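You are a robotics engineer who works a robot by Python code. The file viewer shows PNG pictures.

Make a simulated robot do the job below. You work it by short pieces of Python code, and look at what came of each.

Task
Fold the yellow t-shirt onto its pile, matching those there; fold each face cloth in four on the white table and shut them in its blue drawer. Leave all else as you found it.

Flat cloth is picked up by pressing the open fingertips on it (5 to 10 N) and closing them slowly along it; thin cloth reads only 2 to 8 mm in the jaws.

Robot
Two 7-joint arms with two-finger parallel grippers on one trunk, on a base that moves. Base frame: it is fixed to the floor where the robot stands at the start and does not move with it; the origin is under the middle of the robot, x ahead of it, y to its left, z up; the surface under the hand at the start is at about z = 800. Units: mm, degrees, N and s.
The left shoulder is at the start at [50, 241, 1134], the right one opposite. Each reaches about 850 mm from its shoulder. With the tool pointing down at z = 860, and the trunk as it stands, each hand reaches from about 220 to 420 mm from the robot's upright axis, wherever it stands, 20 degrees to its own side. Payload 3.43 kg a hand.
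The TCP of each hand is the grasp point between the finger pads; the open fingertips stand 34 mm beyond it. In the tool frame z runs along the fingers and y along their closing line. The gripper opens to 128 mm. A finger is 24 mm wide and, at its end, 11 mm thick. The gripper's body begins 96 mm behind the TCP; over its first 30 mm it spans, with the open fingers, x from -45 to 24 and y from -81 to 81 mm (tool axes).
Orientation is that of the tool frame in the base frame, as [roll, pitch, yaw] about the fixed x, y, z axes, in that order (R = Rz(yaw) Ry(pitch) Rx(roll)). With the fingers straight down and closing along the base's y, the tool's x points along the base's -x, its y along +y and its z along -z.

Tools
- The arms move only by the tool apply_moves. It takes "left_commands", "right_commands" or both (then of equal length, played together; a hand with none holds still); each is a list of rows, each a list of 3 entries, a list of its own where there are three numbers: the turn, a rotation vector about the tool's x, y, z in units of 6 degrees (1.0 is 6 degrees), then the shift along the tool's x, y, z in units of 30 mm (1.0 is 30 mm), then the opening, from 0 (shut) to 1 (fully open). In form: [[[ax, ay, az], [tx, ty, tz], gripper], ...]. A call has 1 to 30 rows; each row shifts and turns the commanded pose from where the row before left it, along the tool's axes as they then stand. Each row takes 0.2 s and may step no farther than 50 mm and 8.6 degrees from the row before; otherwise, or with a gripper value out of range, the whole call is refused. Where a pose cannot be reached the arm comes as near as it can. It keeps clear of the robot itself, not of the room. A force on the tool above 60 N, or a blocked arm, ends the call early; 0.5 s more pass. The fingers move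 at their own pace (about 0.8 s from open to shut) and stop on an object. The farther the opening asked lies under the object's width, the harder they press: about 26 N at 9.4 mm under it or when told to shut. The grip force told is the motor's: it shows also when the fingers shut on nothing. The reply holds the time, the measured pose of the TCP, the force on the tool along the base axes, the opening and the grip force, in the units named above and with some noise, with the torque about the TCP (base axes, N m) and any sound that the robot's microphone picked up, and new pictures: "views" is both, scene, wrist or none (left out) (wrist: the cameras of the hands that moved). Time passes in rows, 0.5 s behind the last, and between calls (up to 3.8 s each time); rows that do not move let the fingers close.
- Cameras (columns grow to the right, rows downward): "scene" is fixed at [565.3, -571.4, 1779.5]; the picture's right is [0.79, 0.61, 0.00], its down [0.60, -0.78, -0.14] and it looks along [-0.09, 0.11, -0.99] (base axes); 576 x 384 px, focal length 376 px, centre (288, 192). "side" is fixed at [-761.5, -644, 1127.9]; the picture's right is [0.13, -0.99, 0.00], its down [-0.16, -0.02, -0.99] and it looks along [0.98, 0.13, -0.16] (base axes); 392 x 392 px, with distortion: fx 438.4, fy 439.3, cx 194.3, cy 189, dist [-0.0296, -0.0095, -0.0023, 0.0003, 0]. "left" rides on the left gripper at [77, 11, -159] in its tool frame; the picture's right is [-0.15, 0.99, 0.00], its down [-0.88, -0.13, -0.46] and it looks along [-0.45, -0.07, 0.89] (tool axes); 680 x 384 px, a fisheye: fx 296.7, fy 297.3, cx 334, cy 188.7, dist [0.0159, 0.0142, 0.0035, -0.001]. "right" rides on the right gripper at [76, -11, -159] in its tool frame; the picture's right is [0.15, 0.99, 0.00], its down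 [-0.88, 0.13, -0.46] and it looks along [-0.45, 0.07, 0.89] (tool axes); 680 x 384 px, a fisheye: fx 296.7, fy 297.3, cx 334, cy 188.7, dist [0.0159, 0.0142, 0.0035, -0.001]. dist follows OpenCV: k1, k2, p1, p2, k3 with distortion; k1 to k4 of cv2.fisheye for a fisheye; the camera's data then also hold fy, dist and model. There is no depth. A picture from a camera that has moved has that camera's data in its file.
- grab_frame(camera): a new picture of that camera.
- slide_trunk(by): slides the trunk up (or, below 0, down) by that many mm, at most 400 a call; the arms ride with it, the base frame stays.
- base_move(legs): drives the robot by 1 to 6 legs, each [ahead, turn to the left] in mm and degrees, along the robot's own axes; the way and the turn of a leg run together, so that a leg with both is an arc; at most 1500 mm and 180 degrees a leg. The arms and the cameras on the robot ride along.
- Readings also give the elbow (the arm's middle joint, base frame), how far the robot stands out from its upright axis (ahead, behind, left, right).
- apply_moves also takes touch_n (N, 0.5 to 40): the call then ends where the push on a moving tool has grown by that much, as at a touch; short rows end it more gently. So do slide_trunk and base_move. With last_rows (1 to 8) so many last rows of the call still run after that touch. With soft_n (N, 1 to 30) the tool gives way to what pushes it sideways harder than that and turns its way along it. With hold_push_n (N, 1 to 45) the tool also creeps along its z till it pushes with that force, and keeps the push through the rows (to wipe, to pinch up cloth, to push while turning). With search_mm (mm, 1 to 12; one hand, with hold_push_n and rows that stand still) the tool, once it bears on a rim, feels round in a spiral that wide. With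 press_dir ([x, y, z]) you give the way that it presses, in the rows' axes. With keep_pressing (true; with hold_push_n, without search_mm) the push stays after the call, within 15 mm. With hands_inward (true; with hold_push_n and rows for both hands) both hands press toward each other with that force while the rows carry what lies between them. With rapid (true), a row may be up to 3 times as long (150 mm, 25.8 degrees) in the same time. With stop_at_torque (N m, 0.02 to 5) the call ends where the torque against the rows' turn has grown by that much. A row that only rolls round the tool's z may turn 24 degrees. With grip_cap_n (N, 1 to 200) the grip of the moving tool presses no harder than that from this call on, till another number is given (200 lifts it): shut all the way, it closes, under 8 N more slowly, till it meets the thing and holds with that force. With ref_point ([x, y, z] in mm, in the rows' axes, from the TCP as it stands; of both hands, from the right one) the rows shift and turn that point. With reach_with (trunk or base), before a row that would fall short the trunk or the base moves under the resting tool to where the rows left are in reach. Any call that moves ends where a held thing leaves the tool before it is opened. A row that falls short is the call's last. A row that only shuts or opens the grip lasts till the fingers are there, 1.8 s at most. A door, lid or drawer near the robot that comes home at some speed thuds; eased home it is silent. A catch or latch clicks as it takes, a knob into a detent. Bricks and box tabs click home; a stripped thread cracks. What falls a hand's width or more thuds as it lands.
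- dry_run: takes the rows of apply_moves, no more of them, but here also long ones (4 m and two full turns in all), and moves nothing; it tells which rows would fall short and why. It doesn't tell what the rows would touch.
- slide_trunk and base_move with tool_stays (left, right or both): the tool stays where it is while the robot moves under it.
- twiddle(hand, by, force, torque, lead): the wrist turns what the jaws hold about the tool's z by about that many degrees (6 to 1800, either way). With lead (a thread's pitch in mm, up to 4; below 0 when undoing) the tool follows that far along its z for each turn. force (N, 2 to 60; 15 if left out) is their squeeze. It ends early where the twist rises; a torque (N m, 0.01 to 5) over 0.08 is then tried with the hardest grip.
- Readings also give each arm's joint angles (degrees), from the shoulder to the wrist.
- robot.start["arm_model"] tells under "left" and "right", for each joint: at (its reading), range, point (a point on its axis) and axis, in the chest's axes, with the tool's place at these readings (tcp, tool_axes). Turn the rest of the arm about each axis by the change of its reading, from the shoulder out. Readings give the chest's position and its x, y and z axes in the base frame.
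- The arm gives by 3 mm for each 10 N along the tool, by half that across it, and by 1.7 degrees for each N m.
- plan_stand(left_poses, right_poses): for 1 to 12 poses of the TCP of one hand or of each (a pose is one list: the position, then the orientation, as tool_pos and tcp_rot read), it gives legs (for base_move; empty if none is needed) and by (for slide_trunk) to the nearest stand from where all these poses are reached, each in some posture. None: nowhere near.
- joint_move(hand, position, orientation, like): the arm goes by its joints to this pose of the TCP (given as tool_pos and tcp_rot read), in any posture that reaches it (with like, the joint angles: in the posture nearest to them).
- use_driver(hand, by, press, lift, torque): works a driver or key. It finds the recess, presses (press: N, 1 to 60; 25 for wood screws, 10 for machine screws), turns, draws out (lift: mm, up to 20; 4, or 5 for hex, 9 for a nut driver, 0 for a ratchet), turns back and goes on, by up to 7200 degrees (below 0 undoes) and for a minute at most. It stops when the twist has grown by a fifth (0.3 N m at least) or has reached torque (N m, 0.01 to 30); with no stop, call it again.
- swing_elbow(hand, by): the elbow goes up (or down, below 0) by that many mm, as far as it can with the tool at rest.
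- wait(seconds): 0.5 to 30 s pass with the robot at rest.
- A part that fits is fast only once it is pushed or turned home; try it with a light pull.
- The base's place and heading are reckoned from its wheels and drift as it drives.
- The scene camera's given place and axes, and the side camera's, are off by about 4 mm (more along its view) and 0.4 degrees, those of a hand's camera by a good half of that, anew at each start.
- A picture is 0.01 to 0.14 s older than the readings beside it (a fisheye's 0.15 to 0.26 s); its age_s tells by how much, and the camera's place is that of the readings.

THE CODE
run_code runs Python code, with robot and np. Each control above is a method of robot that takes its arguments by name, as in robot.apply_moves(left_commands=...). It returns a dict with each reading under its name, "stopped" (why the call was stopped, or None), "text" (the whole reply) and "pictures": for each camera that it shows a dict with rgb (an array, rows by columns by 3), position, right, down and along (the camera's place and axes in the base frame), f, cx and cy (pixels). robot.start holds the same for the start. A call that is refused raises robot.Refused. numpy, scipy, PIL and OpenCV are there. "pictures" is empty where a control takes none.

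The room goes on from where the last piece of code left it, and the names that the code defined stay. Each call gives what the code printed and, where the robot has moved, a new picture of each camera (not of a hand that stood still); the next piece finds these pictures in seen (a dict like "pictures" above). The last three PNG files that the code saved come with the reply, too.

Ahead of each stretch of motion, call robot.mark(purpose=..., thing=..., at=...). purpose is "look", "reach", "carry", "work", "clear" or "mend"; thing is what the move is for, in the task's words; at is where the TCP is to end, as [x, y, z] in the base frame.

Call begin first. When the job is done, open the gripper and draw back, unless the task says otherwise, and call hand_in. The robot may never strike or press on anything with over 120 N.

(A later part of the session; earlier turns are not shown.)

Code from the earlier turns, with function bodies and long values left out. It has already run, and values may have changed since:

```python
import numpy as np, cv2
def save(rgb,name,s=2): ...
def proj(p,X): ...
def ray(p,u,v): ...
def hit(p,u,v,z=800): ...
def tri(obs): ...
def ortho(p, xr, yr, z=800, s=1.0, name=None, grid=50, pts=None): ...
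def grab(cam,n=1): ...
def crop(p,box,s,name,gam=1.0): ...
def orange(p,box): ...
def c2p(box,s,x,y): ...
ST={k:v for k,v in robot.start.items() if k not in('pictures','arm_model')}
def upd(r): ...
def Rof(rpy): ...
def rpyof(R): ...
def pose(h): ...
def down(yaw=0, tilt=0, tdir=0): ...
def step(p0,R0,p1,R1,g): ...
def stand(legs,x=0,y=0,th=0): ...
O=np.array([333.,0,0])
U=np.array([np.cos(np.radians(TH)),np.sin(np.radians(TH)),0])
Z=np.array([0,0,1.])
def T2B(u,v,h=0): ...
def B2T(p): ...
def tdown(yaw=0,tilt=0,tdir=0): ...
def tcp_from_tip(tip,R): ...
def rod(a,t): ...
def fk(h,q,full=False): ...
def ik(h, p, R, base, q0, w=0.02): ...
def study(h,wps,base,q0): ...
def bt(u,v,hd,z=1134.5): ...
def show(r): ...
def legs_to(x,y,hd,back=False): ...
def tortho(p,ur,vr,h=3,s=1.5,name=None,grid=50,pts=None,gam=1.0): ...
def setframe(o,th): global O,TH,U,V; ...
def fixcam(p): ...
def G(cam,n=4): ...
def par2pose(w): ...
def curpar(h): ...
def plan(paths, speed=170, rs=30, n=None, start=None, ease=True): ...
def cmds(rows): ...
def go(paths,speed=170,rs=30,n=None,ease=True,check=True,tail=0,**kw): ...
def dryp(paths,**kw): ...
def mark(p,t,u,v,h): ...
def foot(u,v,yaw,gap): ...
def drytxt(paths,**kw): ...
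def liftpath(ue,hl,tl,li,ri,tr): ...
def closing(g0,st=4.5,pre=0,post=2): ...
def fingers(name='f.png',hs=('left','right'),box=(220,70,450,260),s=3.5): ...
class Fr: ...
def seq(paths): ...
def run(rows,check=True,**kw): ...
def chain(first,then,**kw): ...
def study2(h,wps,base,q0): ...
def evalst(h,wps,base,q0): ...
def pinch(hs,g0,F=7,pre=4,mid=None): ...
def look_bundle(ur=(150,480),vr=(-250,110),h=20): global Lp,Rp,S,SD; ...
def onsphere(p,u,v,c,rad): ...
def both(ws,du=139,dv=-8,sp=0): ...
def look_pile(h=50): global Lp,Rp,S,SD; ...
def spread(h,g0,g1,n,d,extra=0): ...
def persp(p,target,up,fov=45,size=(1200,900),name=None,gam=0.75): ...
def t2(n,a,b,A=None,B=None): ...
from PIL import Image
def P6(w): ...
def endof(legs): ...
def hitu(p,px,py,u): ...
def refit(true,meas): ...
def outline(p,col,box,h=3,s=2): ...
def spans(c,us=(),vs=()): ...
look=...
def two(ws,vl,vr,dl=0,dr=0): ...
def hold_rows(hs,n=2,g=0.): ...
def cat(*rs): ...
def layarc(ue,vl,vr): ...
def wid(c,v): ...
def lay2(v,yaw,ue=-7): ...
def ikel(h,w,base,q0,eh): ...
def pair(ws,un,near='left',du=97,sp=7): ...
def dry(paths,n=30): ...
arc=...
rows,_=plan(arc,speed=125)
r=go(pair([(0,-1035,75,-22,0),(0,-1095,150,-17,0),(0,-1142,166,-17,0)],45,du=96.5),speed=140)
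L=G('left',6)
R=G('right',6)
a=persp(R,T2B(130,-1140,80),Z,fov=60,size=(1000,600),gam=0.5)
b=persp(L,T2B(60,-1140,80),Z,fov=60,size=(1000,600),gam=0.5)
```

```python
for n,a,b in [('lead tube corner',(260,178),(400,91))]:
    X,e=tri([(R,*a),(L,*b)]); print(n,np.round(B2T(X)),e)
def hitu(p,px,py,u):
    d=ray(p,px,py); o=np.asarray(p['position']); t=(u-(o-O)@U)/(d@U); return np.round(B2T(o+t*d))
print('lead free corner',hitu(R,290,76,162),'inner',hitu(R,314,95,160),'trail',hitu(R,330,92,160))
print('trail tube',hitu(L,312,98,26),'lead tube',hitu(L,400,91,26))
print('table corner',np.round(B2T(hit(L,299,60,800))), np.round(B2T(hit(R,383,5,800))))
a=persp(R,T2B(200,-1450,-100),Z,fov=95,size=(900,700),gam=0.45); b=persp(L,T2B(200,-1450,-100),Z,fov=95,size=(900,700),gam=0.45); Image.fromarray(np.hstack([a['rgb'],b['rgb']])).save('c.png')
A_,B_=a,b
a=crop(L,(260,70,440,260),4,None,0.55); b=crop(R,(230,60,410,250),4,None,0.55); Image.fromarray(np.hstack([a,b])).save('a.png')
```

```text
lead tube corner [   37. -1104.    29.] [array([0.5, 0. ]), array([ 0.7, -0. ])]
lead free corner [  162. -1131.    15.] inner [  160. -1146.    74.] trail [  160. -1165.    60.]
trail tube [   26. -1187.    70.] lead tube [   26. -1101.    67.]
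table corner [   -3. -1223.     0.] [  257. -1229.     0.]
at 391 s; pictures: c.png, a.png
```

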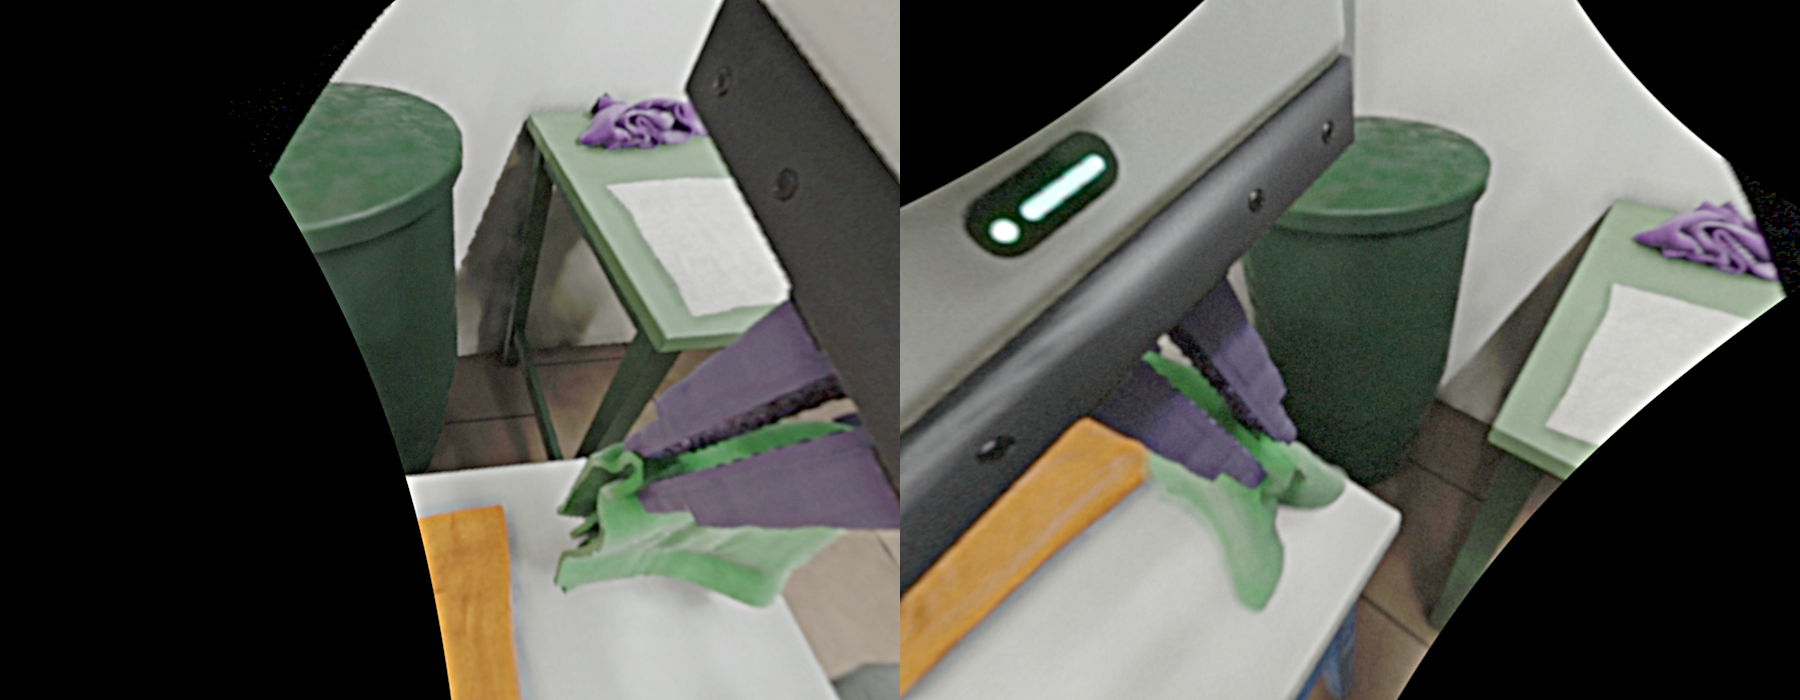

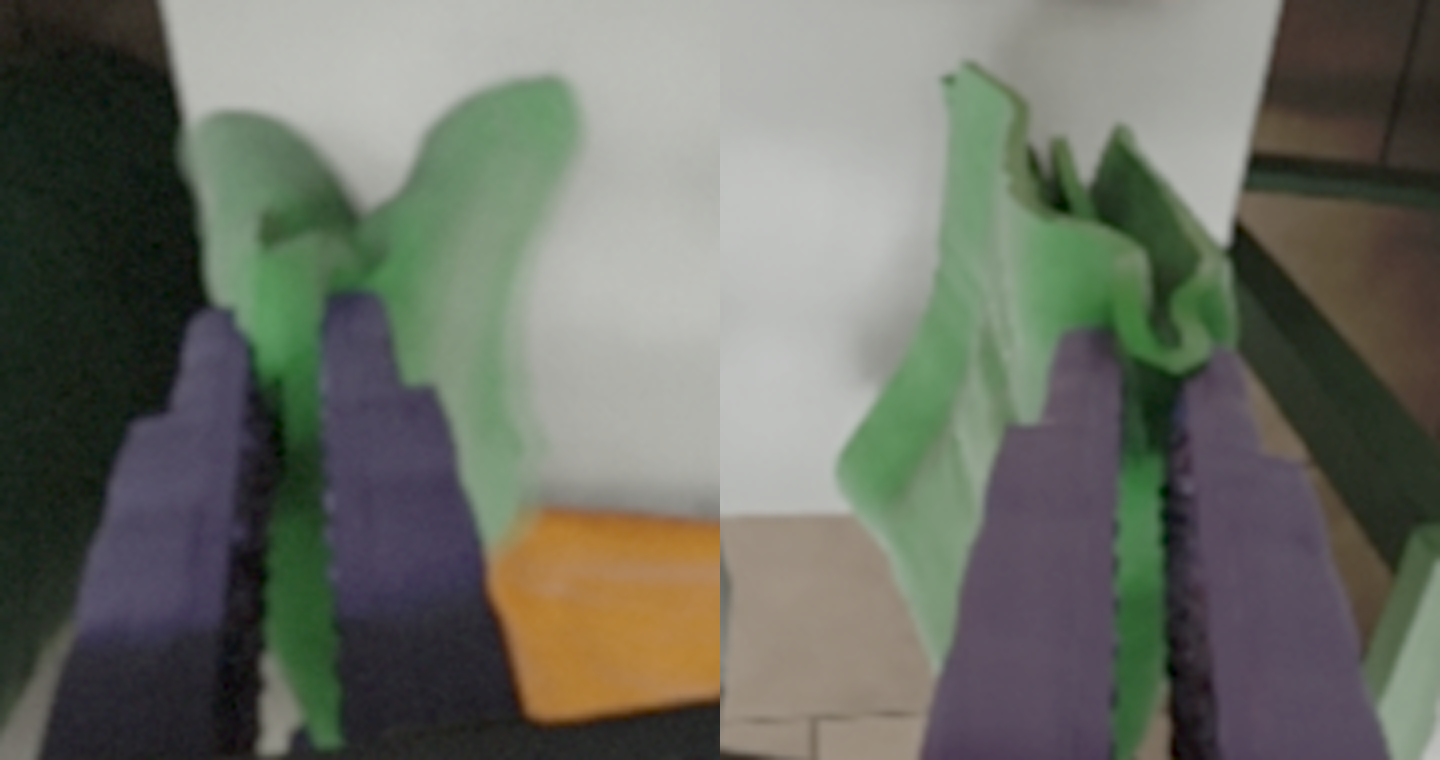

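```python
arc=pair([(0,-1215,166,-34,0),(0,-1262,158,-44,0),(0,-1264,112,-44,0),(0,-1215,88,-42,0),(0,-1140,68,-36,0),(0,-1065,44,-30,0),(0,-1022,28,-27,0),(0,-1008,20,-27,0)],45,du=97)
print(dry(arc))
r=go(arc,speed=125,rs=30)
if r is not None:
    L=G('left',6); R=G('right',6); S=G('scene',3)
    look(box=((-40,220),(-1240,-920)),h=12,s=2,cams=(L,R))
    a=persp(R,T2B(110,-1080,10),-U,fov=60,size=(1000,600),gam=0.5); b=persp(L,T2B(80,-1080,10),U,fov=60,size=(1000,600),gam=0.5); Image.fromarray(np.vstack([a['rgb'],b['rgb']])).save('c.png')
```

```text
ok
rows 20
left tip(u,v,h) [   44.3 -1007.9    21.7] rot [-152.6, 6.6, 177.7] F [0.0, -0.7, 2.2] w 9.6 g 21.2 q [ 105.   10. -118.  128. -124.   47.  -34.]
right tip(u,v,h) [  142.7 -1008.2    20.3] rot [152.6, 6.4, -5.9] F [-3.7, -2.6, -0.1] w 7.8 g 23.5 q [  97.   -3. -113.   83.  -82.   96.   71.]
t 395.0 stopped None base [-7.0, -856.1, -16.9] chest [-5.2, -856.9, 1136.4]
  | left joints allow a turn about the tool's z of: [120.0, -280.0] | right joints allow a turn about the tool's z of: [100.0, -240.0] | stops so far: 1
at 395 s; pictures: scene, right, left, side, o.png, c.png
```

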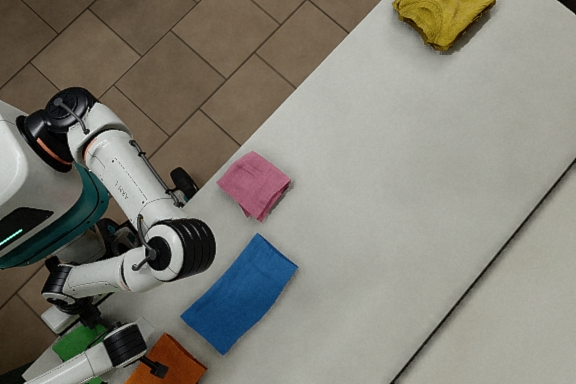

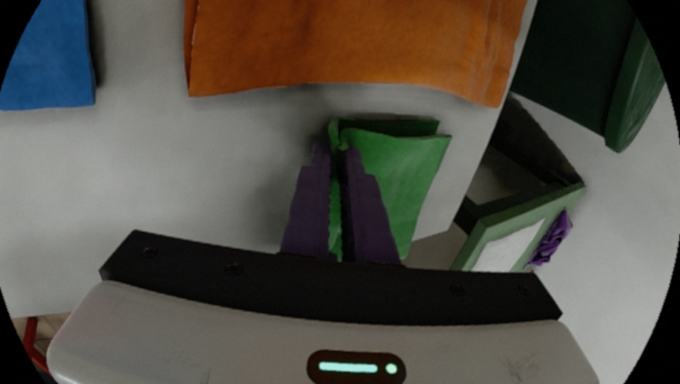

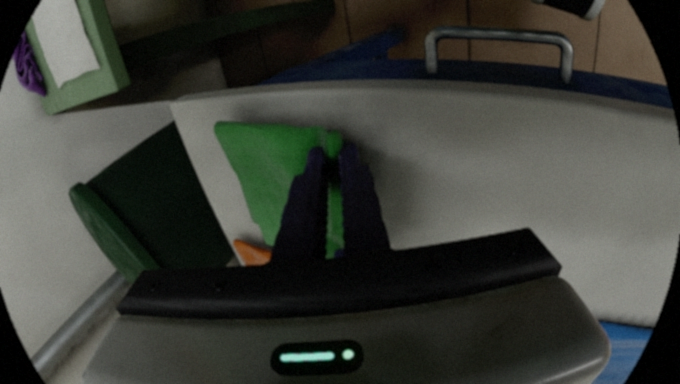

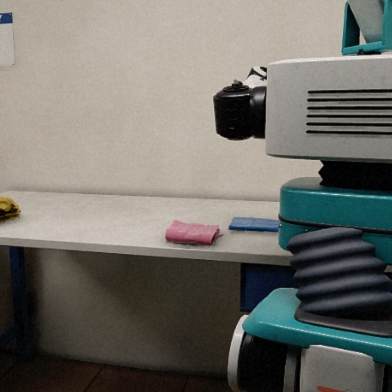

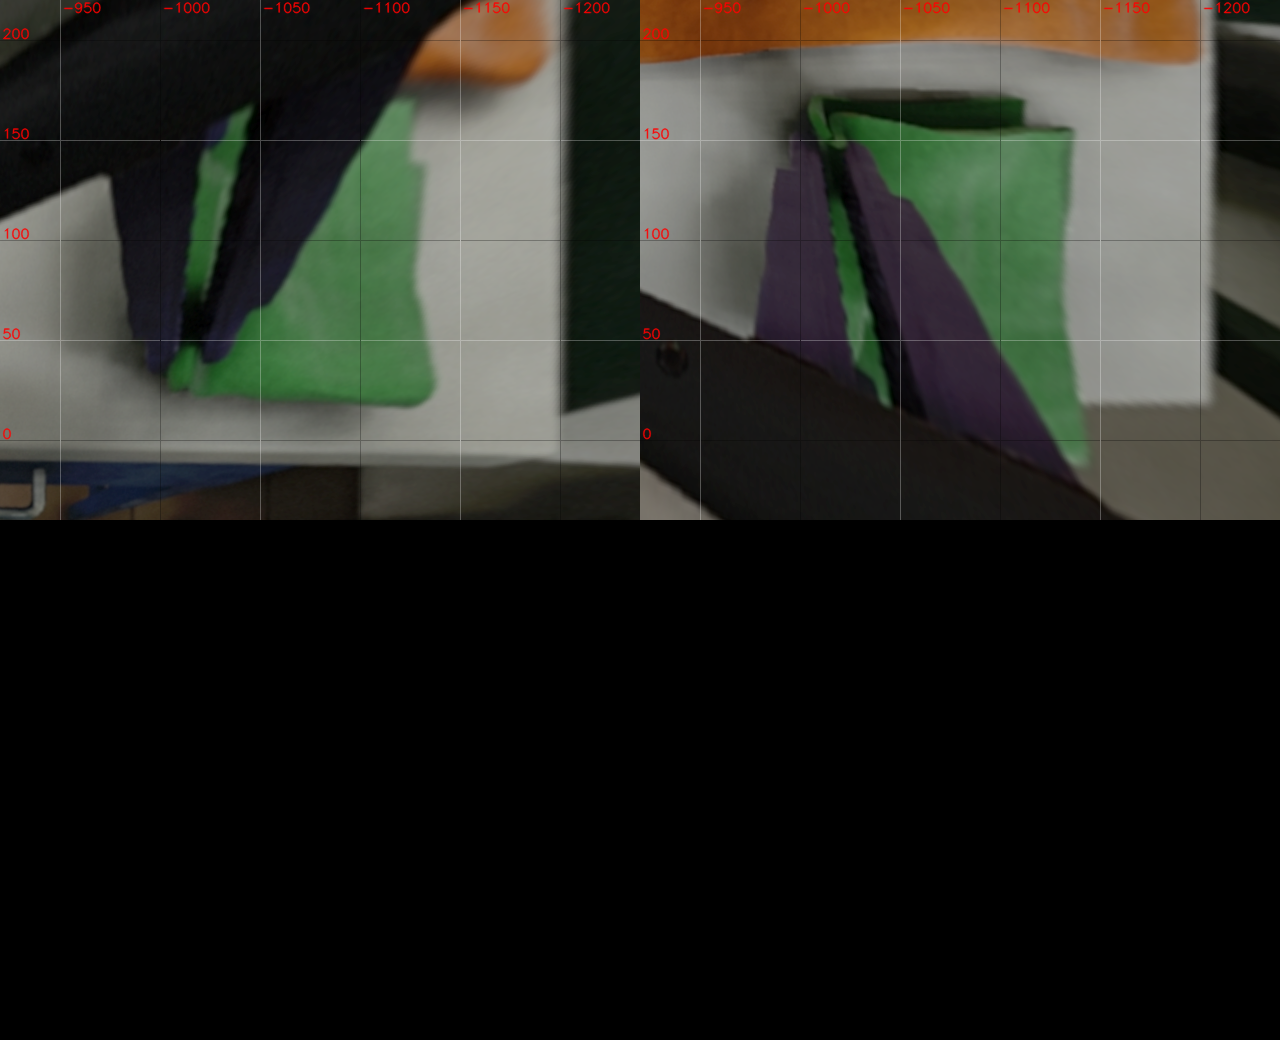

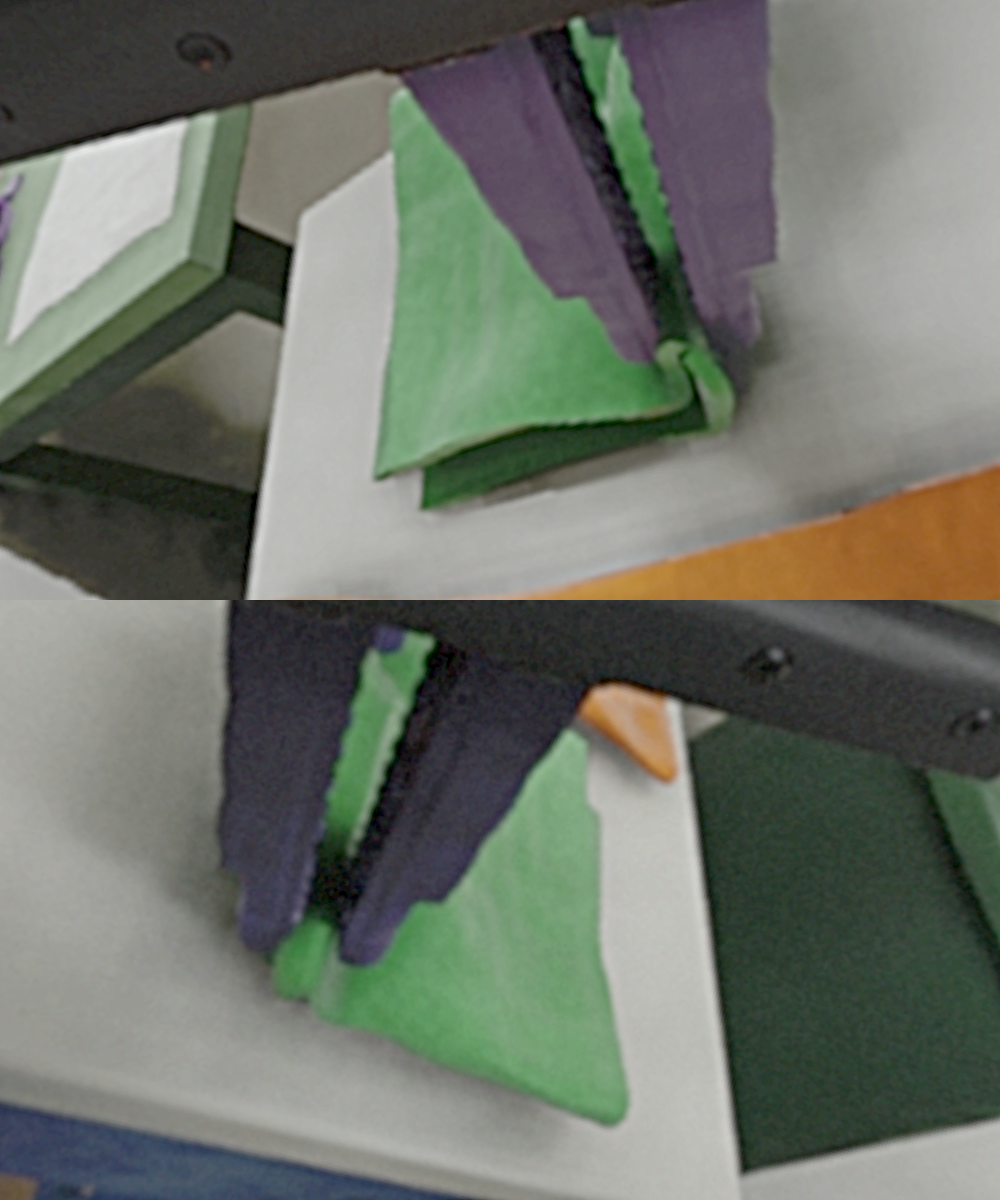

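```python
mark('clear','green face cloth',45,-990,60)
first=pair([(0,-1008,22,-27,34),(0,-1008,23,-27,34),(0,-1004,26,-26,34)],45)
then=pair([(4,-988,58,-20,42),(90,-1005,82,-8,54),(172,-1040,52,0,62)],45)
r=run(chain(first,then,speed=160,rs=30))
L=G('left',6); R=G('right',6); S=G('scene',3)
look(box=((-20,400),(-1240,-860)),h=7,s=1.4)
b=persp(L,T2B(110,-1070,10),-U,fov=55,size=(1000,800),gam=0.5,name='c.png')
```

```text
rows 12
left tip(u,v,h) [  194.1 -1028.4    63.6] rot [-179.0, 6.4, 175.9] F [-0.8, 0.5, 0.2] w 61.2 g 0.1 q [ 108.   -4. -113.   80.  -74.   70.  -90.]
right tip(u,v,h) [  292.  -1028.     65.2] rot [178.8, 7.6, -3.9] F [-0.6, -1.6, -0.8] w 60.0 g 0.1 q [  94.   -0. -101.   43.  -77.   93.   30.]
t 398.2 stopped stopped in row 12 (left hand): the arm was blocked (arm near the other arm); the commanded pose is now the measured one base [-7.1, -856.1, -16.9] chest [-4.8, -857.0, 1136.6]
  | left joints allow a turn about the tool's z of: [80.0, -200.0] | right joints allow a turn about the tool's z of: [140.0, -200.0] | stops so far: 2 | stopped in row 12 (left hand): the arm was blocked (arm near the other arm); the commanded pose is now the measured one
at 398 s; pictures: scene, right, left, side, o.png, c.png
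```

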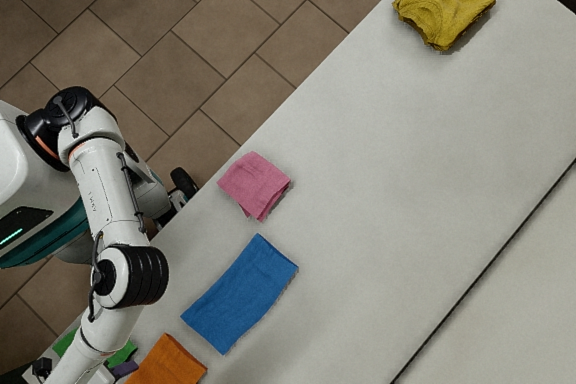

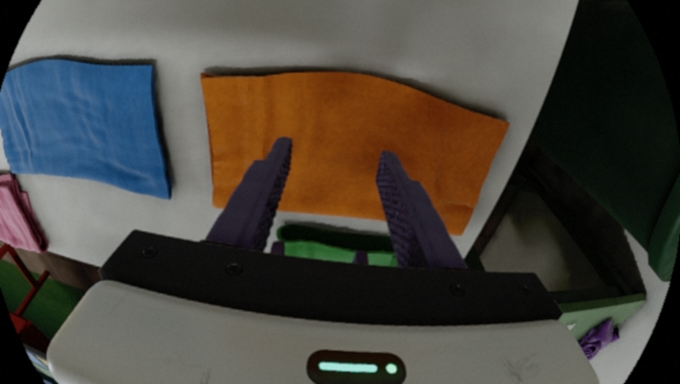

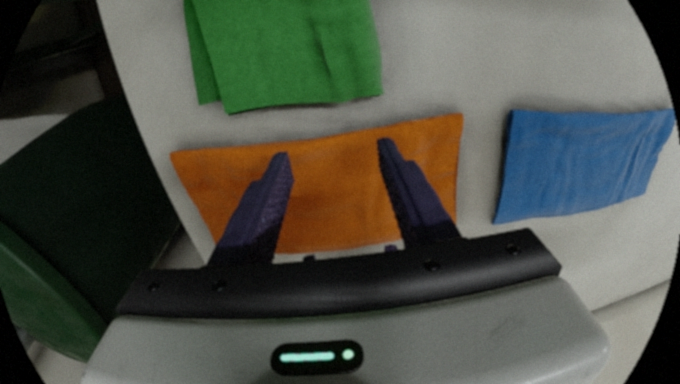

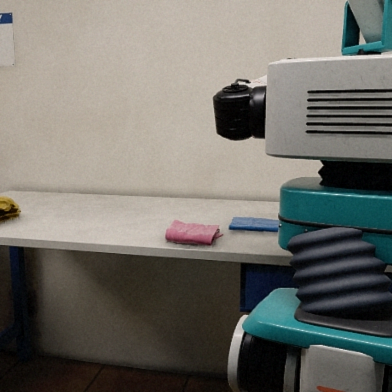

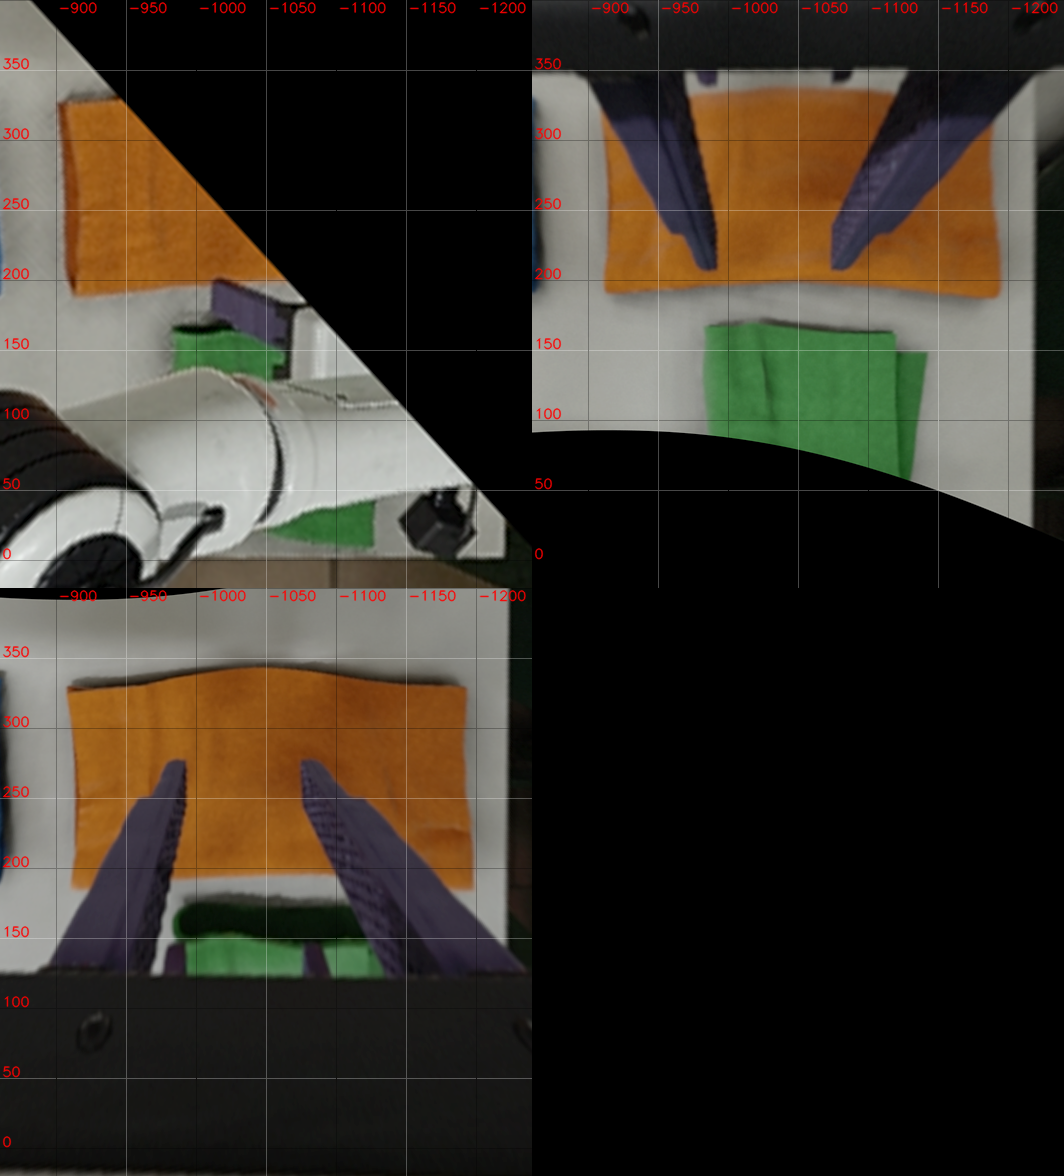

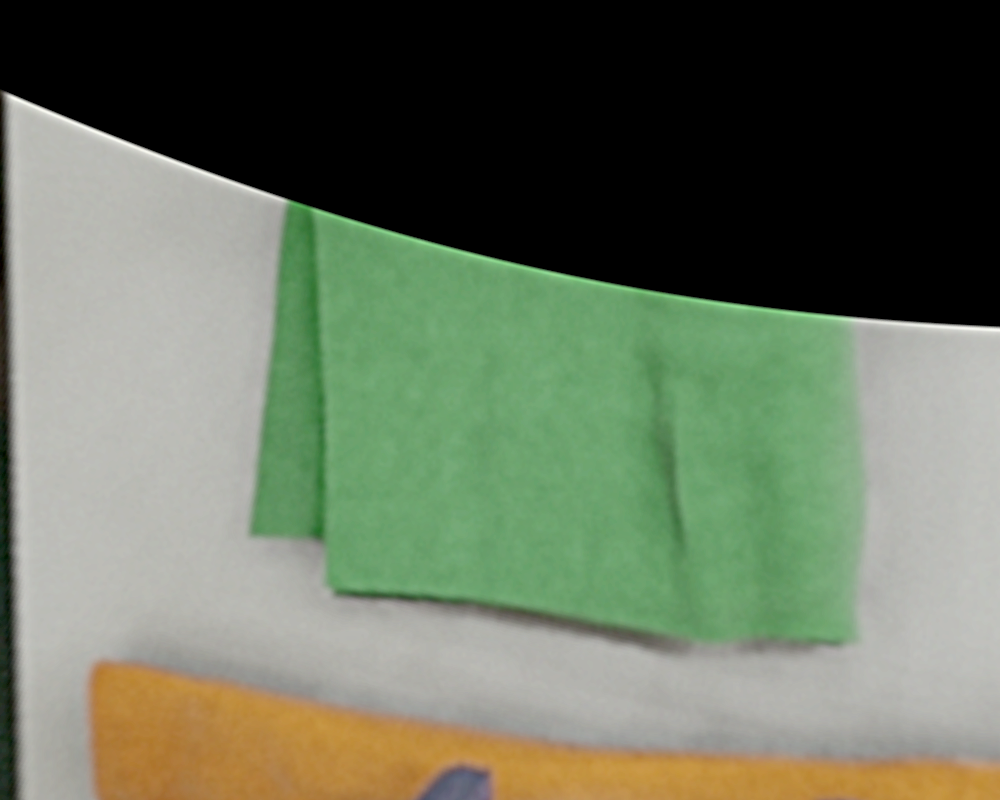

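```python
def links(h,q,base):
    pts=fk(h,q,True); Rb=rod(Z,np.radians(base[2])); o=np.array([base[0],base[1],base[3]])
    return [B2T(Rb@x+o) for x in (pts[2][1],pts[2][3],pts[2][5],pts[0])]
def segd(a,b,c,d):
    t=np.linspace(0,1,60)[:,None]; A=a+t*(b-a); B=c+t*(d-c); return np.linalg.norm(A[:,None]-B[None],axis=2).min()
def gaps(ql,qr,base):
    l=links('left',ql,base); r=links('right',qr,base)
    return np.round([segd(l[2],l[2]+.45*(l[3]-l[2]),r[1],r[2]),segd(l[1],l[2],r[1],r[2]),segd(l[1],l[2],r[2],r[2]+.45*(r[3]-r[2])),np.linalg.norm(l[2]-r[2])])
b=bt(*endof([])); ql=np.array(ST['left_joint angles']); qr=np.array(ST['right_joint angles'])
print('now',gaps(ql,qr,b),[np.round(x) for x in links('left',ql,b)],[np.round(x) for x in links('right',qr,b)])
print('green pinch',gaps(np.array([107,-17,-114,93,-81,64,-62.]),np.array([80,28,-88,98,-93,92,57.]),b))
for spn,spf in((7,7),(12,7),(15,7),(12,10),(18,5)):
    for h in (10,160):
        a,e1=ik('left',*par2pose((217,-1040,h,0,spn,0,0)),b,ql); c,e2=ik('right',*par2pose((313,-1040,h,180,-spf,0,0)),b,qr)
        print(spn,spf,h,gaps(a,c,b),round(e1),round(e2),np.round(c[3]))
```

```text
now [ 72.  72. 162. 164.] [array([-145., -635.,  334.]), array([ 135., -739.,  422.]), array([  161., -1024.,   330.]), array([  187., -1029.,    95.])] [array([ -251., -1106.,   334.]), array([   55., -1155.,   351.]), array([  324., -1024.,   331.]), array([  293., -1029.,    97.])]
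green pinch [128. 129. 152. 161.]
7 7 10 [ 47.  47. 161. 162.] 0 0 26.0
7 7 160 [ 33.  39. 160. 162.] 0 0 19.0
12 7 10 [ 55.  55. 183. 185.] 0 0 26.0
12 7 160 [ 38.  43. 183. 185.] 0 0 19.0
15 7 10 [ 61.  61. 196. 199.] 0 0 26.0
15 7 160 [ 40.  45. 196. 199.] 0 0 19.0
12 10 10 [ 30.  30. 190. 193.] 0 5 8.0
12 10 160 [ 21.  34. 186. 189.] 0 8 8.0
18 5 10 [ 79.  79. 201. 203.] 0 0 35.0
18 5 160 [ 61.  62. 201. 203.] 0 0 30.0
at 398 s; pictures: none, as the robot has not moved
```

```python
def gaps2(ql,qr,base):
    l=links('left',ql,base); r=links('right',qr,base)
    A=[(l[1],l[2]),(l[2],l[2]+.45*(l[3]-l[2]))]; B=[(r[1],r[2]),(r[2],r[2]+.45*(r[3]-r[2]))]
    return min(segd(*x,*y) for x in A for y in B)
def tryp(st,near,pts,spn=7,spf=7):
    b=bt(*st); far='right' if near=='left' else 'left'; q={'left':np.array([95,10,-100,80,-85,85,-90. if near=='left' else 60]),'right':np.array([90,10,-90,80,-90,90,-90. if near=='right' else 60])}; o=[]
    for u,v,h,lv in pts:
        q[near],e1=ik(near,*par2pose((u,v,h,0,spn,lv,0)),b,q[near]); q[far],e2=ik(far,*par2pose((u+96,v,h,180,-spf,lv,0)),b,q[far])
        o.append('gap%3.0f e%.0f j2 %3.0f/%3.0f'%(gaps2(q['left'],q['right'],b),max(e1,e2),q['left'][1],q['right'][1]))
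    print(st,near,' | '.join(o))
x,y,_=endof([])
O_=[(217,-1040,10,0),(217,-1040,160,0),(130,-950,160,0)]
for st in [(x,y,-5),(x,y,-8),(x+25,y-5,-8),(x+45,y-10,-8)]: tryp(st,'left',O_,12,4)
for st in [(x,y,-16),(x,y,-20),(x,y,-25)]: tryp(st,'right',O_)
B_=[(217,-708,10,0),(217,-708,160,0),(130,-708,160,0)]
for st in [(x,y,0),(x,y,3),(x,y,-3)]: tryp(st,'right',B_,10,5)
for st in [(x,y,12),(x,y,18),(x,y,24)]: tryp(st,'left',B_)
```

```text
(np.float64(-246.8), np.float64(-859.5), -5) left gap 92 e0 j2 -15/ 16 | gap 85 e0 j2 -15/ 15 | gap137 e0 j2   3/ 16
(np.float64(-246.8), np.float64(-859.5), -8) left gap 84 e0 j2 -11/ 10 | gap 76 e0 j2 -10/  9 | gap133 e0 j2   6/ 11
(np.float64(-221.8), np.float64(-864.5), -8) left gap100 e0 j2 -10/ 15 | gap 93 e0 j2  -9/ 14 | gap141 e0 j2   6/ 13
(np.float64(-201.8), np.float64(-869.5), -8) left gap110 e0 j2  -9/ 18 | gap104 e0 j2  -8/ 17 | gap142 e0 j2   6/ 14
(np.float64(-246.8), np.float64(-859.5), -16) right gap105 e11 j2 -20/ 20 | gap102 e14 j2 -20/ 20 | gap136 e0 j2  15/ 13
(np.float64(-246.8), np.float64(-859.5), -20) right gap117 e0 j2 -11/ 14 | gap104 e1 j2 -16/ 14 | gap136 e0 j2  21/  8
(np.float64(-246.8), np.float64(-859.5), -25) right gap136 e0 j2   4/  7 | gap131 e0 j2   3/  7 | gap136 e0 j2  29/  3
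(np.float64(-246.8), np.float64(-859.5), 0) right gap104 e0 j2  21/-16 | gap 96 e0 j2  20/-16 | gap130 e0 j2  32/-14
(np.float64(-246.8), np.float64(-859.5), 3) right gap 97 e0 j2  15/-12 | gap 89 e0 j2  14/-12 | gap126 e0 j2  27/-10
(np.float64(-246.8), np.float64(-859.5), -3) right gap109 e0 j2  26/-20 | gap102 e0 j2  25/-20 | gap133 e0 j2  37/-17
(np.float64(-246.8), np.float64(-859.5), 12) left gap 99 e10 j2  21/-21 | gap 97 e13 j2  21/-21 | gap136 e0 j2  29/ -4
(np.float64(-246.8), np.float64(-859.5), 18) left gap124 e0 j2  12/ -5 | gap117 e0 j2  13/ -7 | gap136 e0 j2  21/  6
(np.float64(-246.8), np.float64(-859.5), 24) left gap136 e0 j2   4/ 10 | gap135 e0 j2   4/  9 | gap136 e0 j2  14/ 16
at 398 s; pictures: none, as the robot has not moved
```

```python
mark('reach','orange face cloth',217,-1040,50)
r=upd(robot.base_move(legs=[[0,-11.5]])); show(r); print(endof([]))
print(np.round(curpar('left')),np.round(curpar('right')))
app={'left':[(140,-985,75,20,4,0,62),(215,-905,85,90,0,0,62),(315,-965,70,160,-5,0,62),(313,-1040,50,180,-7,0,62)],
     'right':[(262,-1160,75,-180,-3,0,62),(200,-1200,85,-100,0,0,62),(190,-1120,70,-25,5,0,62),(217,-1040,50,0,7,0,62)]}
rows,pars=plan(app,speed=170,rs=40); b=bt(*endof([])); ql=np.array(ST['left_joint angles']); qr=np.array(ST['right_joint angles']); g=[]
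for wl,wr in zip(pars['left'],pars['right']):
    ql,_=ik('left',*par2pose(wl),b,ql); qr,_=ik('right',*par2pose(wr),b,qr)
    cams=[par2pose(w)[0]+par2pose(w)[1]@np.array([85,0,-159]) for w in(wl,wr)]
    g.append((round(gaps2(ql,qr,b)),round(np.linalg.norm(cams[0]-cams[1]))))
print(len(rows['left']),g,np.round(ql),np.round(qr)); print(dry(app))
```

```text
left tip(u,v,h) [  151.1 -1113.1    63.9] rot [-179.0, 6.4, 164.3] F [-1.1, -0.6, 0.3] w 61.2 g 0.0 q [ 108.   -4. -113.   80.  -74.   70.  -90.]
right tip(u,v,h) [  247.1 -1132.7    65.2] rot [178.8, 7.6, -15.6] F [-1.8, 0.5, -1.0] w 63.0 g 0.0 q [  94.   -0. -101.   43.  -77.   93.   30.]
t 399.6 stopped None base [-6.7, -855.0, -28.3] chest [-5.1, -857.0, 1136.6]
  | stops so far: 2
[-246.5 -858.4  -24.2]
[  151. -1113.    64.   -12.     6.    -2.] [  247. -1133.    65.   169.    -8.     0.]
32 [(70, 314), (82, 318), (108, 327), (143, 337), (173, 343), (197, 344), (213, 339), (228, 329), (242, 314), (254, 294), (263, 271), (269, 245), (275, 217), (281, 189), (287, 164), (291, 144), (294, 131), (295, 126), (294, 130), (291, 142), (286, 161), (280, 185), (273, 212), (265, 239), (257, 264), (247, 288), (237, 307), (225, 322), (210, 330), (184, 329), (156, 321), (140, 315), (131, 312)] [ 100.   -1. -127.   39.  -48.   80.   55.] [  93.    9.  -97.   82.  -91.   79. -131.]
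ok
at 400 s; pictures: scene, right, left, side
```

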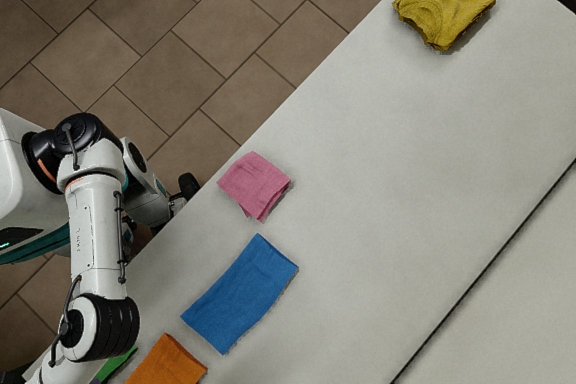

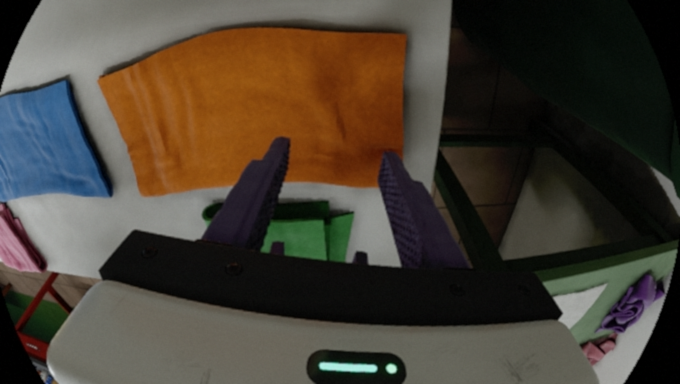

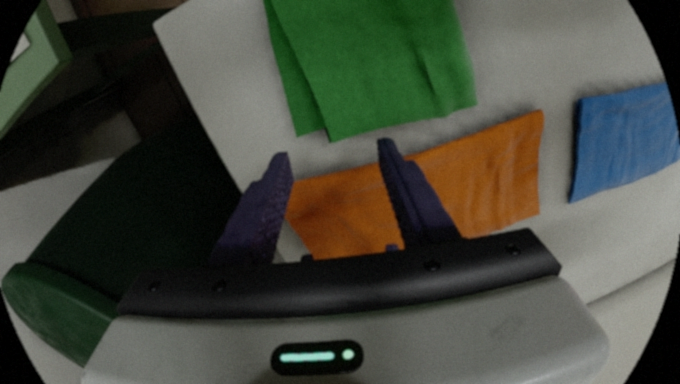

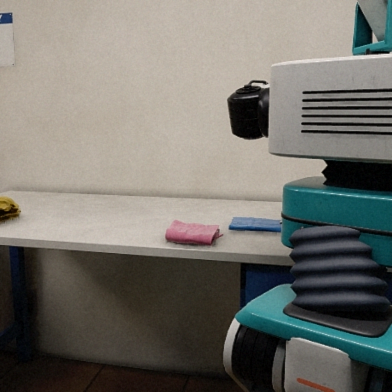

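```python
L=G('left',6); R=G('right',6)
a=tortho(L,(0,220),(-1200,-940),12,2.4,gam=0.6,grid=25); b=tortho(R,(0,220),(-1200,-940),12,2.4,gam=0.6,grid=25); Image.fromarray(np.hstack([a,b])).save('a.png')
for n,pl,pr in [('top',(330,141),(324,220)),('inner',(297,135),(353,211))]:
    X,e=tri([(L,*pl),(R,*pr)]); print(n,np.round(B2T(X)),e)
for hh in (4,12): print('bottom',np.round(B2T(hit(R,327,201,800+hh))))
r=go(app,speed=200,rs=42,n=30) if len(plan(app,200,42,30)[0]['left'])<=30 else None
if r is None: print(len(plan(app,200,42,30)[0]['left']))
else:
    L=G('left',4); R=G('right',4); S=G('scene',3)
    look(box=((100,400),(-1240,-860)),h=7,s=1.7,cams=(L,R))
```

```text
top [  154. -1118.    20.] [array([-0.4,  0.1]), array([-0.3, -0.1])]
inner [ 1.470e+02 -1.148e+03 -1.000e+00] [array([-0.7,  0.2]), array([-0.5, -0.2])]
bottom [  166. -1121.     4.]
bottom [  172. -1122.    12.]
32
at 400 s; pictures: a.png
```

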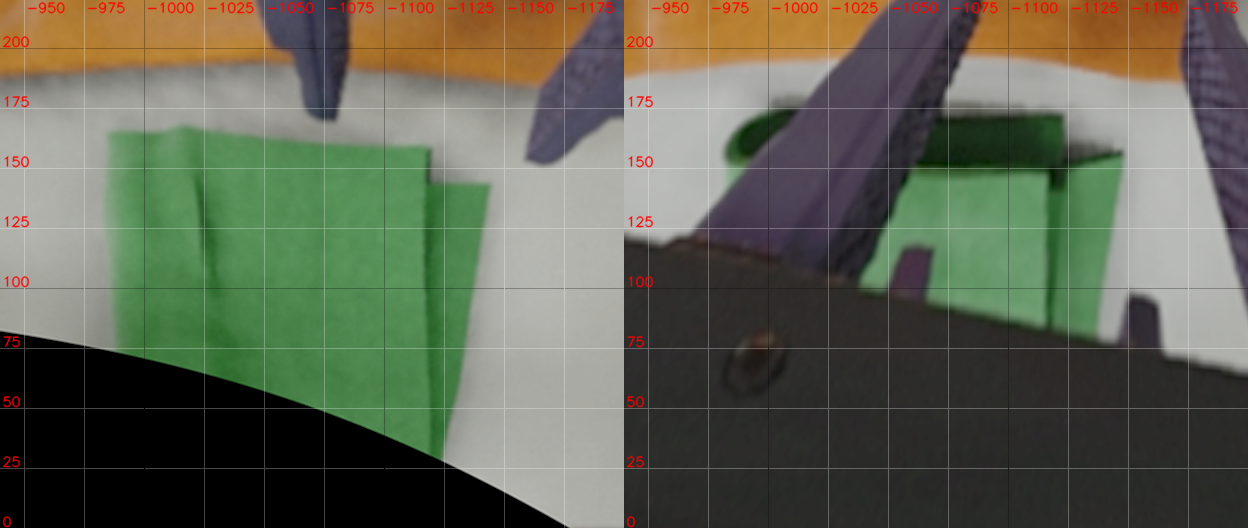

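```python
app={'left':[(140,-985,75,20,4,0,66),(215,-905,85,90,0,0,70),(310,-965,70,155,-5,0,70),(306,-1040,50,180,-8,0,70)],
     'right':[(262,-1160,75,-165,-3,0,66),(200,-1200,85,-95,0,0,70),(188,-1120,70,-27,5,0,70),(214,-1040,50,0,8,0,70)]}
n=len(plan(app,200,42,ease=False)[0]['left']); print(n)
r=go(app,speed=200,rs=42,ease=False)
if r is not None:
    L=G('left',4); R=G('right',4); S=G('scene',3)
    look(box=((100,400),(-1240,-860)),h=7,s=1.7,cams=(L,R))
```

```text
25
rows 25
left tip(u,v,h) [  307.1 -1039.     50.5] rot [180.0, 7.9, -4.3] F [-0.6, 0.2, 1.1] w 68.4 g 0.0 q [ 100.    1. -123.   42.  -52.   81.   57.]
right tip(u,v,h) [  213.7 -1039.7    49.6] rot [180.0, 8.1, 176.0] F [-1.3, -0.3, 1.2] w 69.0 g 0.0 q [  93.   10.  -98.   85.  -93.   78. -129.]
t 405.7 stopped None base [-6.7, -855.0, -28.3] chest [-4.9, -856.8, 1137.3]
  | left joints allow a turn about the tool's z of: [230.0, -120.0] | right joints allow a turn about the tool's z of: [300.0, -40.0] | stops so far: 2
at 406 s; pictures: scene, right, left, side, o.png
```

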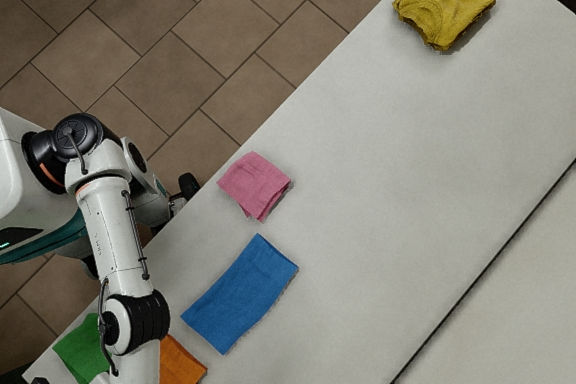

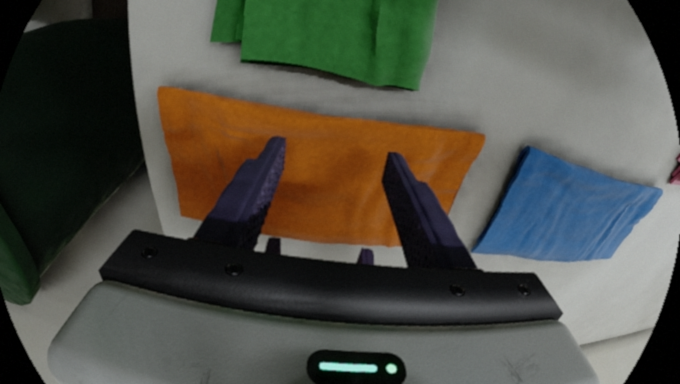

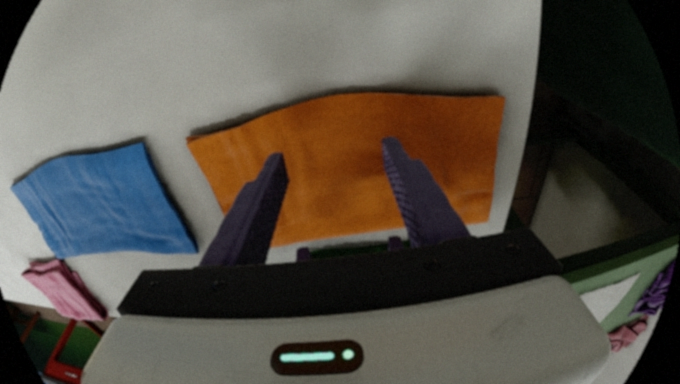

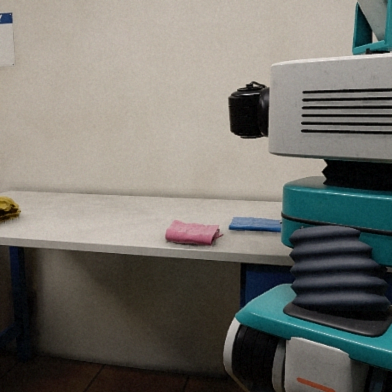

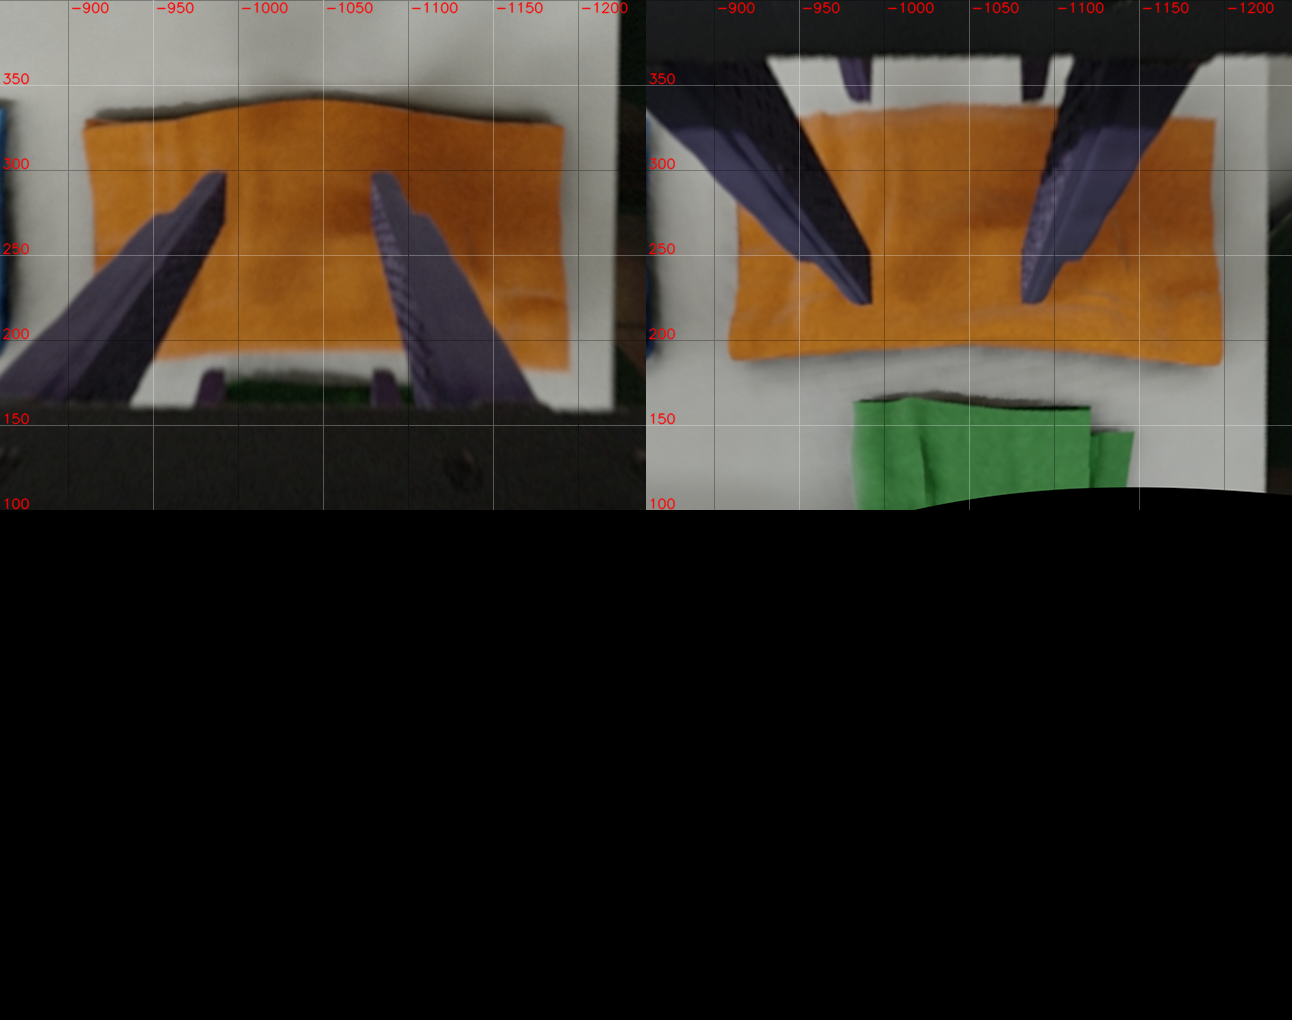

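```python
def pair2(ws,du=92,sp=8): # right near, left far; ws=(u,v,h,lean_v,g)
    return {'right':[(u,v,h,0,sp,lv,g) for u,v,h,lv,g in ws],'left':[(u+du,v,h,180,-sp,lv,g) for u,v,h,lv,g in ws]}
def gapscan(paths):
    rows,pars=plan(paths,speed=150); b=bt(*endof([])); ql=np.array(ST['left_joint angles']); qr=np.array(ST['right_joint angles']); g=[]
    for wl,wr in zip(pars['left'],pars['right']):
        ql,_=ik('left',*par2pose(wl),b,ql); qr,_=ik('right',*par2pose(wr),b,qr); g.append(round(gaps2(ql,qr,b)))
    return min(g),len(g)
for vt,lt in((-770,16),(-750,20),(-740,24)):
    W=[(214,-1045,80,0,0),(205,-1035,165,0,0),(100,-860,170,lt*.7,0),(45,vt,152,lt,0),(45,vt-16,127,lt,0),(45,vt-65,106,lt+1,0),(45,-885,64,24,0),(45,-920,33,25,0),(45,-935,21,25,0),(45,-950,60,18,40)]
    print(vt,lt,dry(pair2(W)),gapscan(pair2(W)))
r=go({'right':[(214,-1047,13,0,8,0,70)],'left':[(306,-1043,12.5,180,-8,0,70)]},speed=110)
assert r is not None and not r['stopped']
r=pinch(['left','right'],70,F=9,pre=4,mid=[43,17])
L=G('left',4); R=G('right',4); S=G('scene',3)
a=crop(L,(130,40,550,260),3,None,0.55); b=crop(R,(130,40,550,260),3,None,0.55); Image.fromarray(np.vstack([a,b])).save('c.png')
```

```text
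-770 16 right at [  48. -774.  157.    0.    8.   16.]: the arm would meet the robot's body (135, 26)
-750 20 right at [  46. -753.  156.    0.    8.   20.]: the arm would meet the robot's body (135, 27)
-740 24 right at [  46. -742.  155.    0.    8.   24.]: the arm would meet the robot's body (135, 28)
rows 4
left tip(u,v,h) [  305.6 -1042.8    12. ] rot [-180.0, 8.0, -3.8] F [-0.5, 0.8, 0.3] w 68.4 g 0.0 q [  95.   -0. -124.   39.  -53.   78.   57.]
right tip(u,v,h) [  214.2 -1047.7    13.1] rot [180.0, 8.1, 175.9] F [-1.7, 1.2, 1.8] w 69.0 g 0.1 q [  90.   10. -100.   84.  -96.   75. -129.]
t 406.9 stopped None base [-6.7, -855.0, -28.3] chest [-5.0, -856.8, 1137.3]
  | left joints allow a turn about the tool's z of: [230.0, -120.0] | right joints allow a turn about the tool's z of: [330.0, -40.0] | stops so far: 2
pinch s 3.2000000000000455
left tip(u,v,h) [  305.2 -1043.2     7.2] rot [179.5, 7.9, -3.9] F [-0.2, -0.4, 9.8] w 18.3 g 2.9 q [  94.   -0. -124.   39.  -53.   77.   56.]
right tip(u,v,h) [  215.8 -1046.9     7.1] rot [180.0, 8.0, 176.0] F [-2.7, -0.5, 8.8] w 18.9 g 5.3 q [  89.   10. -100.   83.  -96.   74. -130.]
t 410.1 stopped None base [-6.7, -855.0, -28.3] chest [-6.2, -856.4, 1137.3]
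  | left joints allow a turn about the tool's z of: [230.0, -120.0] | right joints allow a turn about the tool's z of: [330.0, -40.0] | stops so far: 2
at 410 s; pictures: scene, right, left, side, c.png
```

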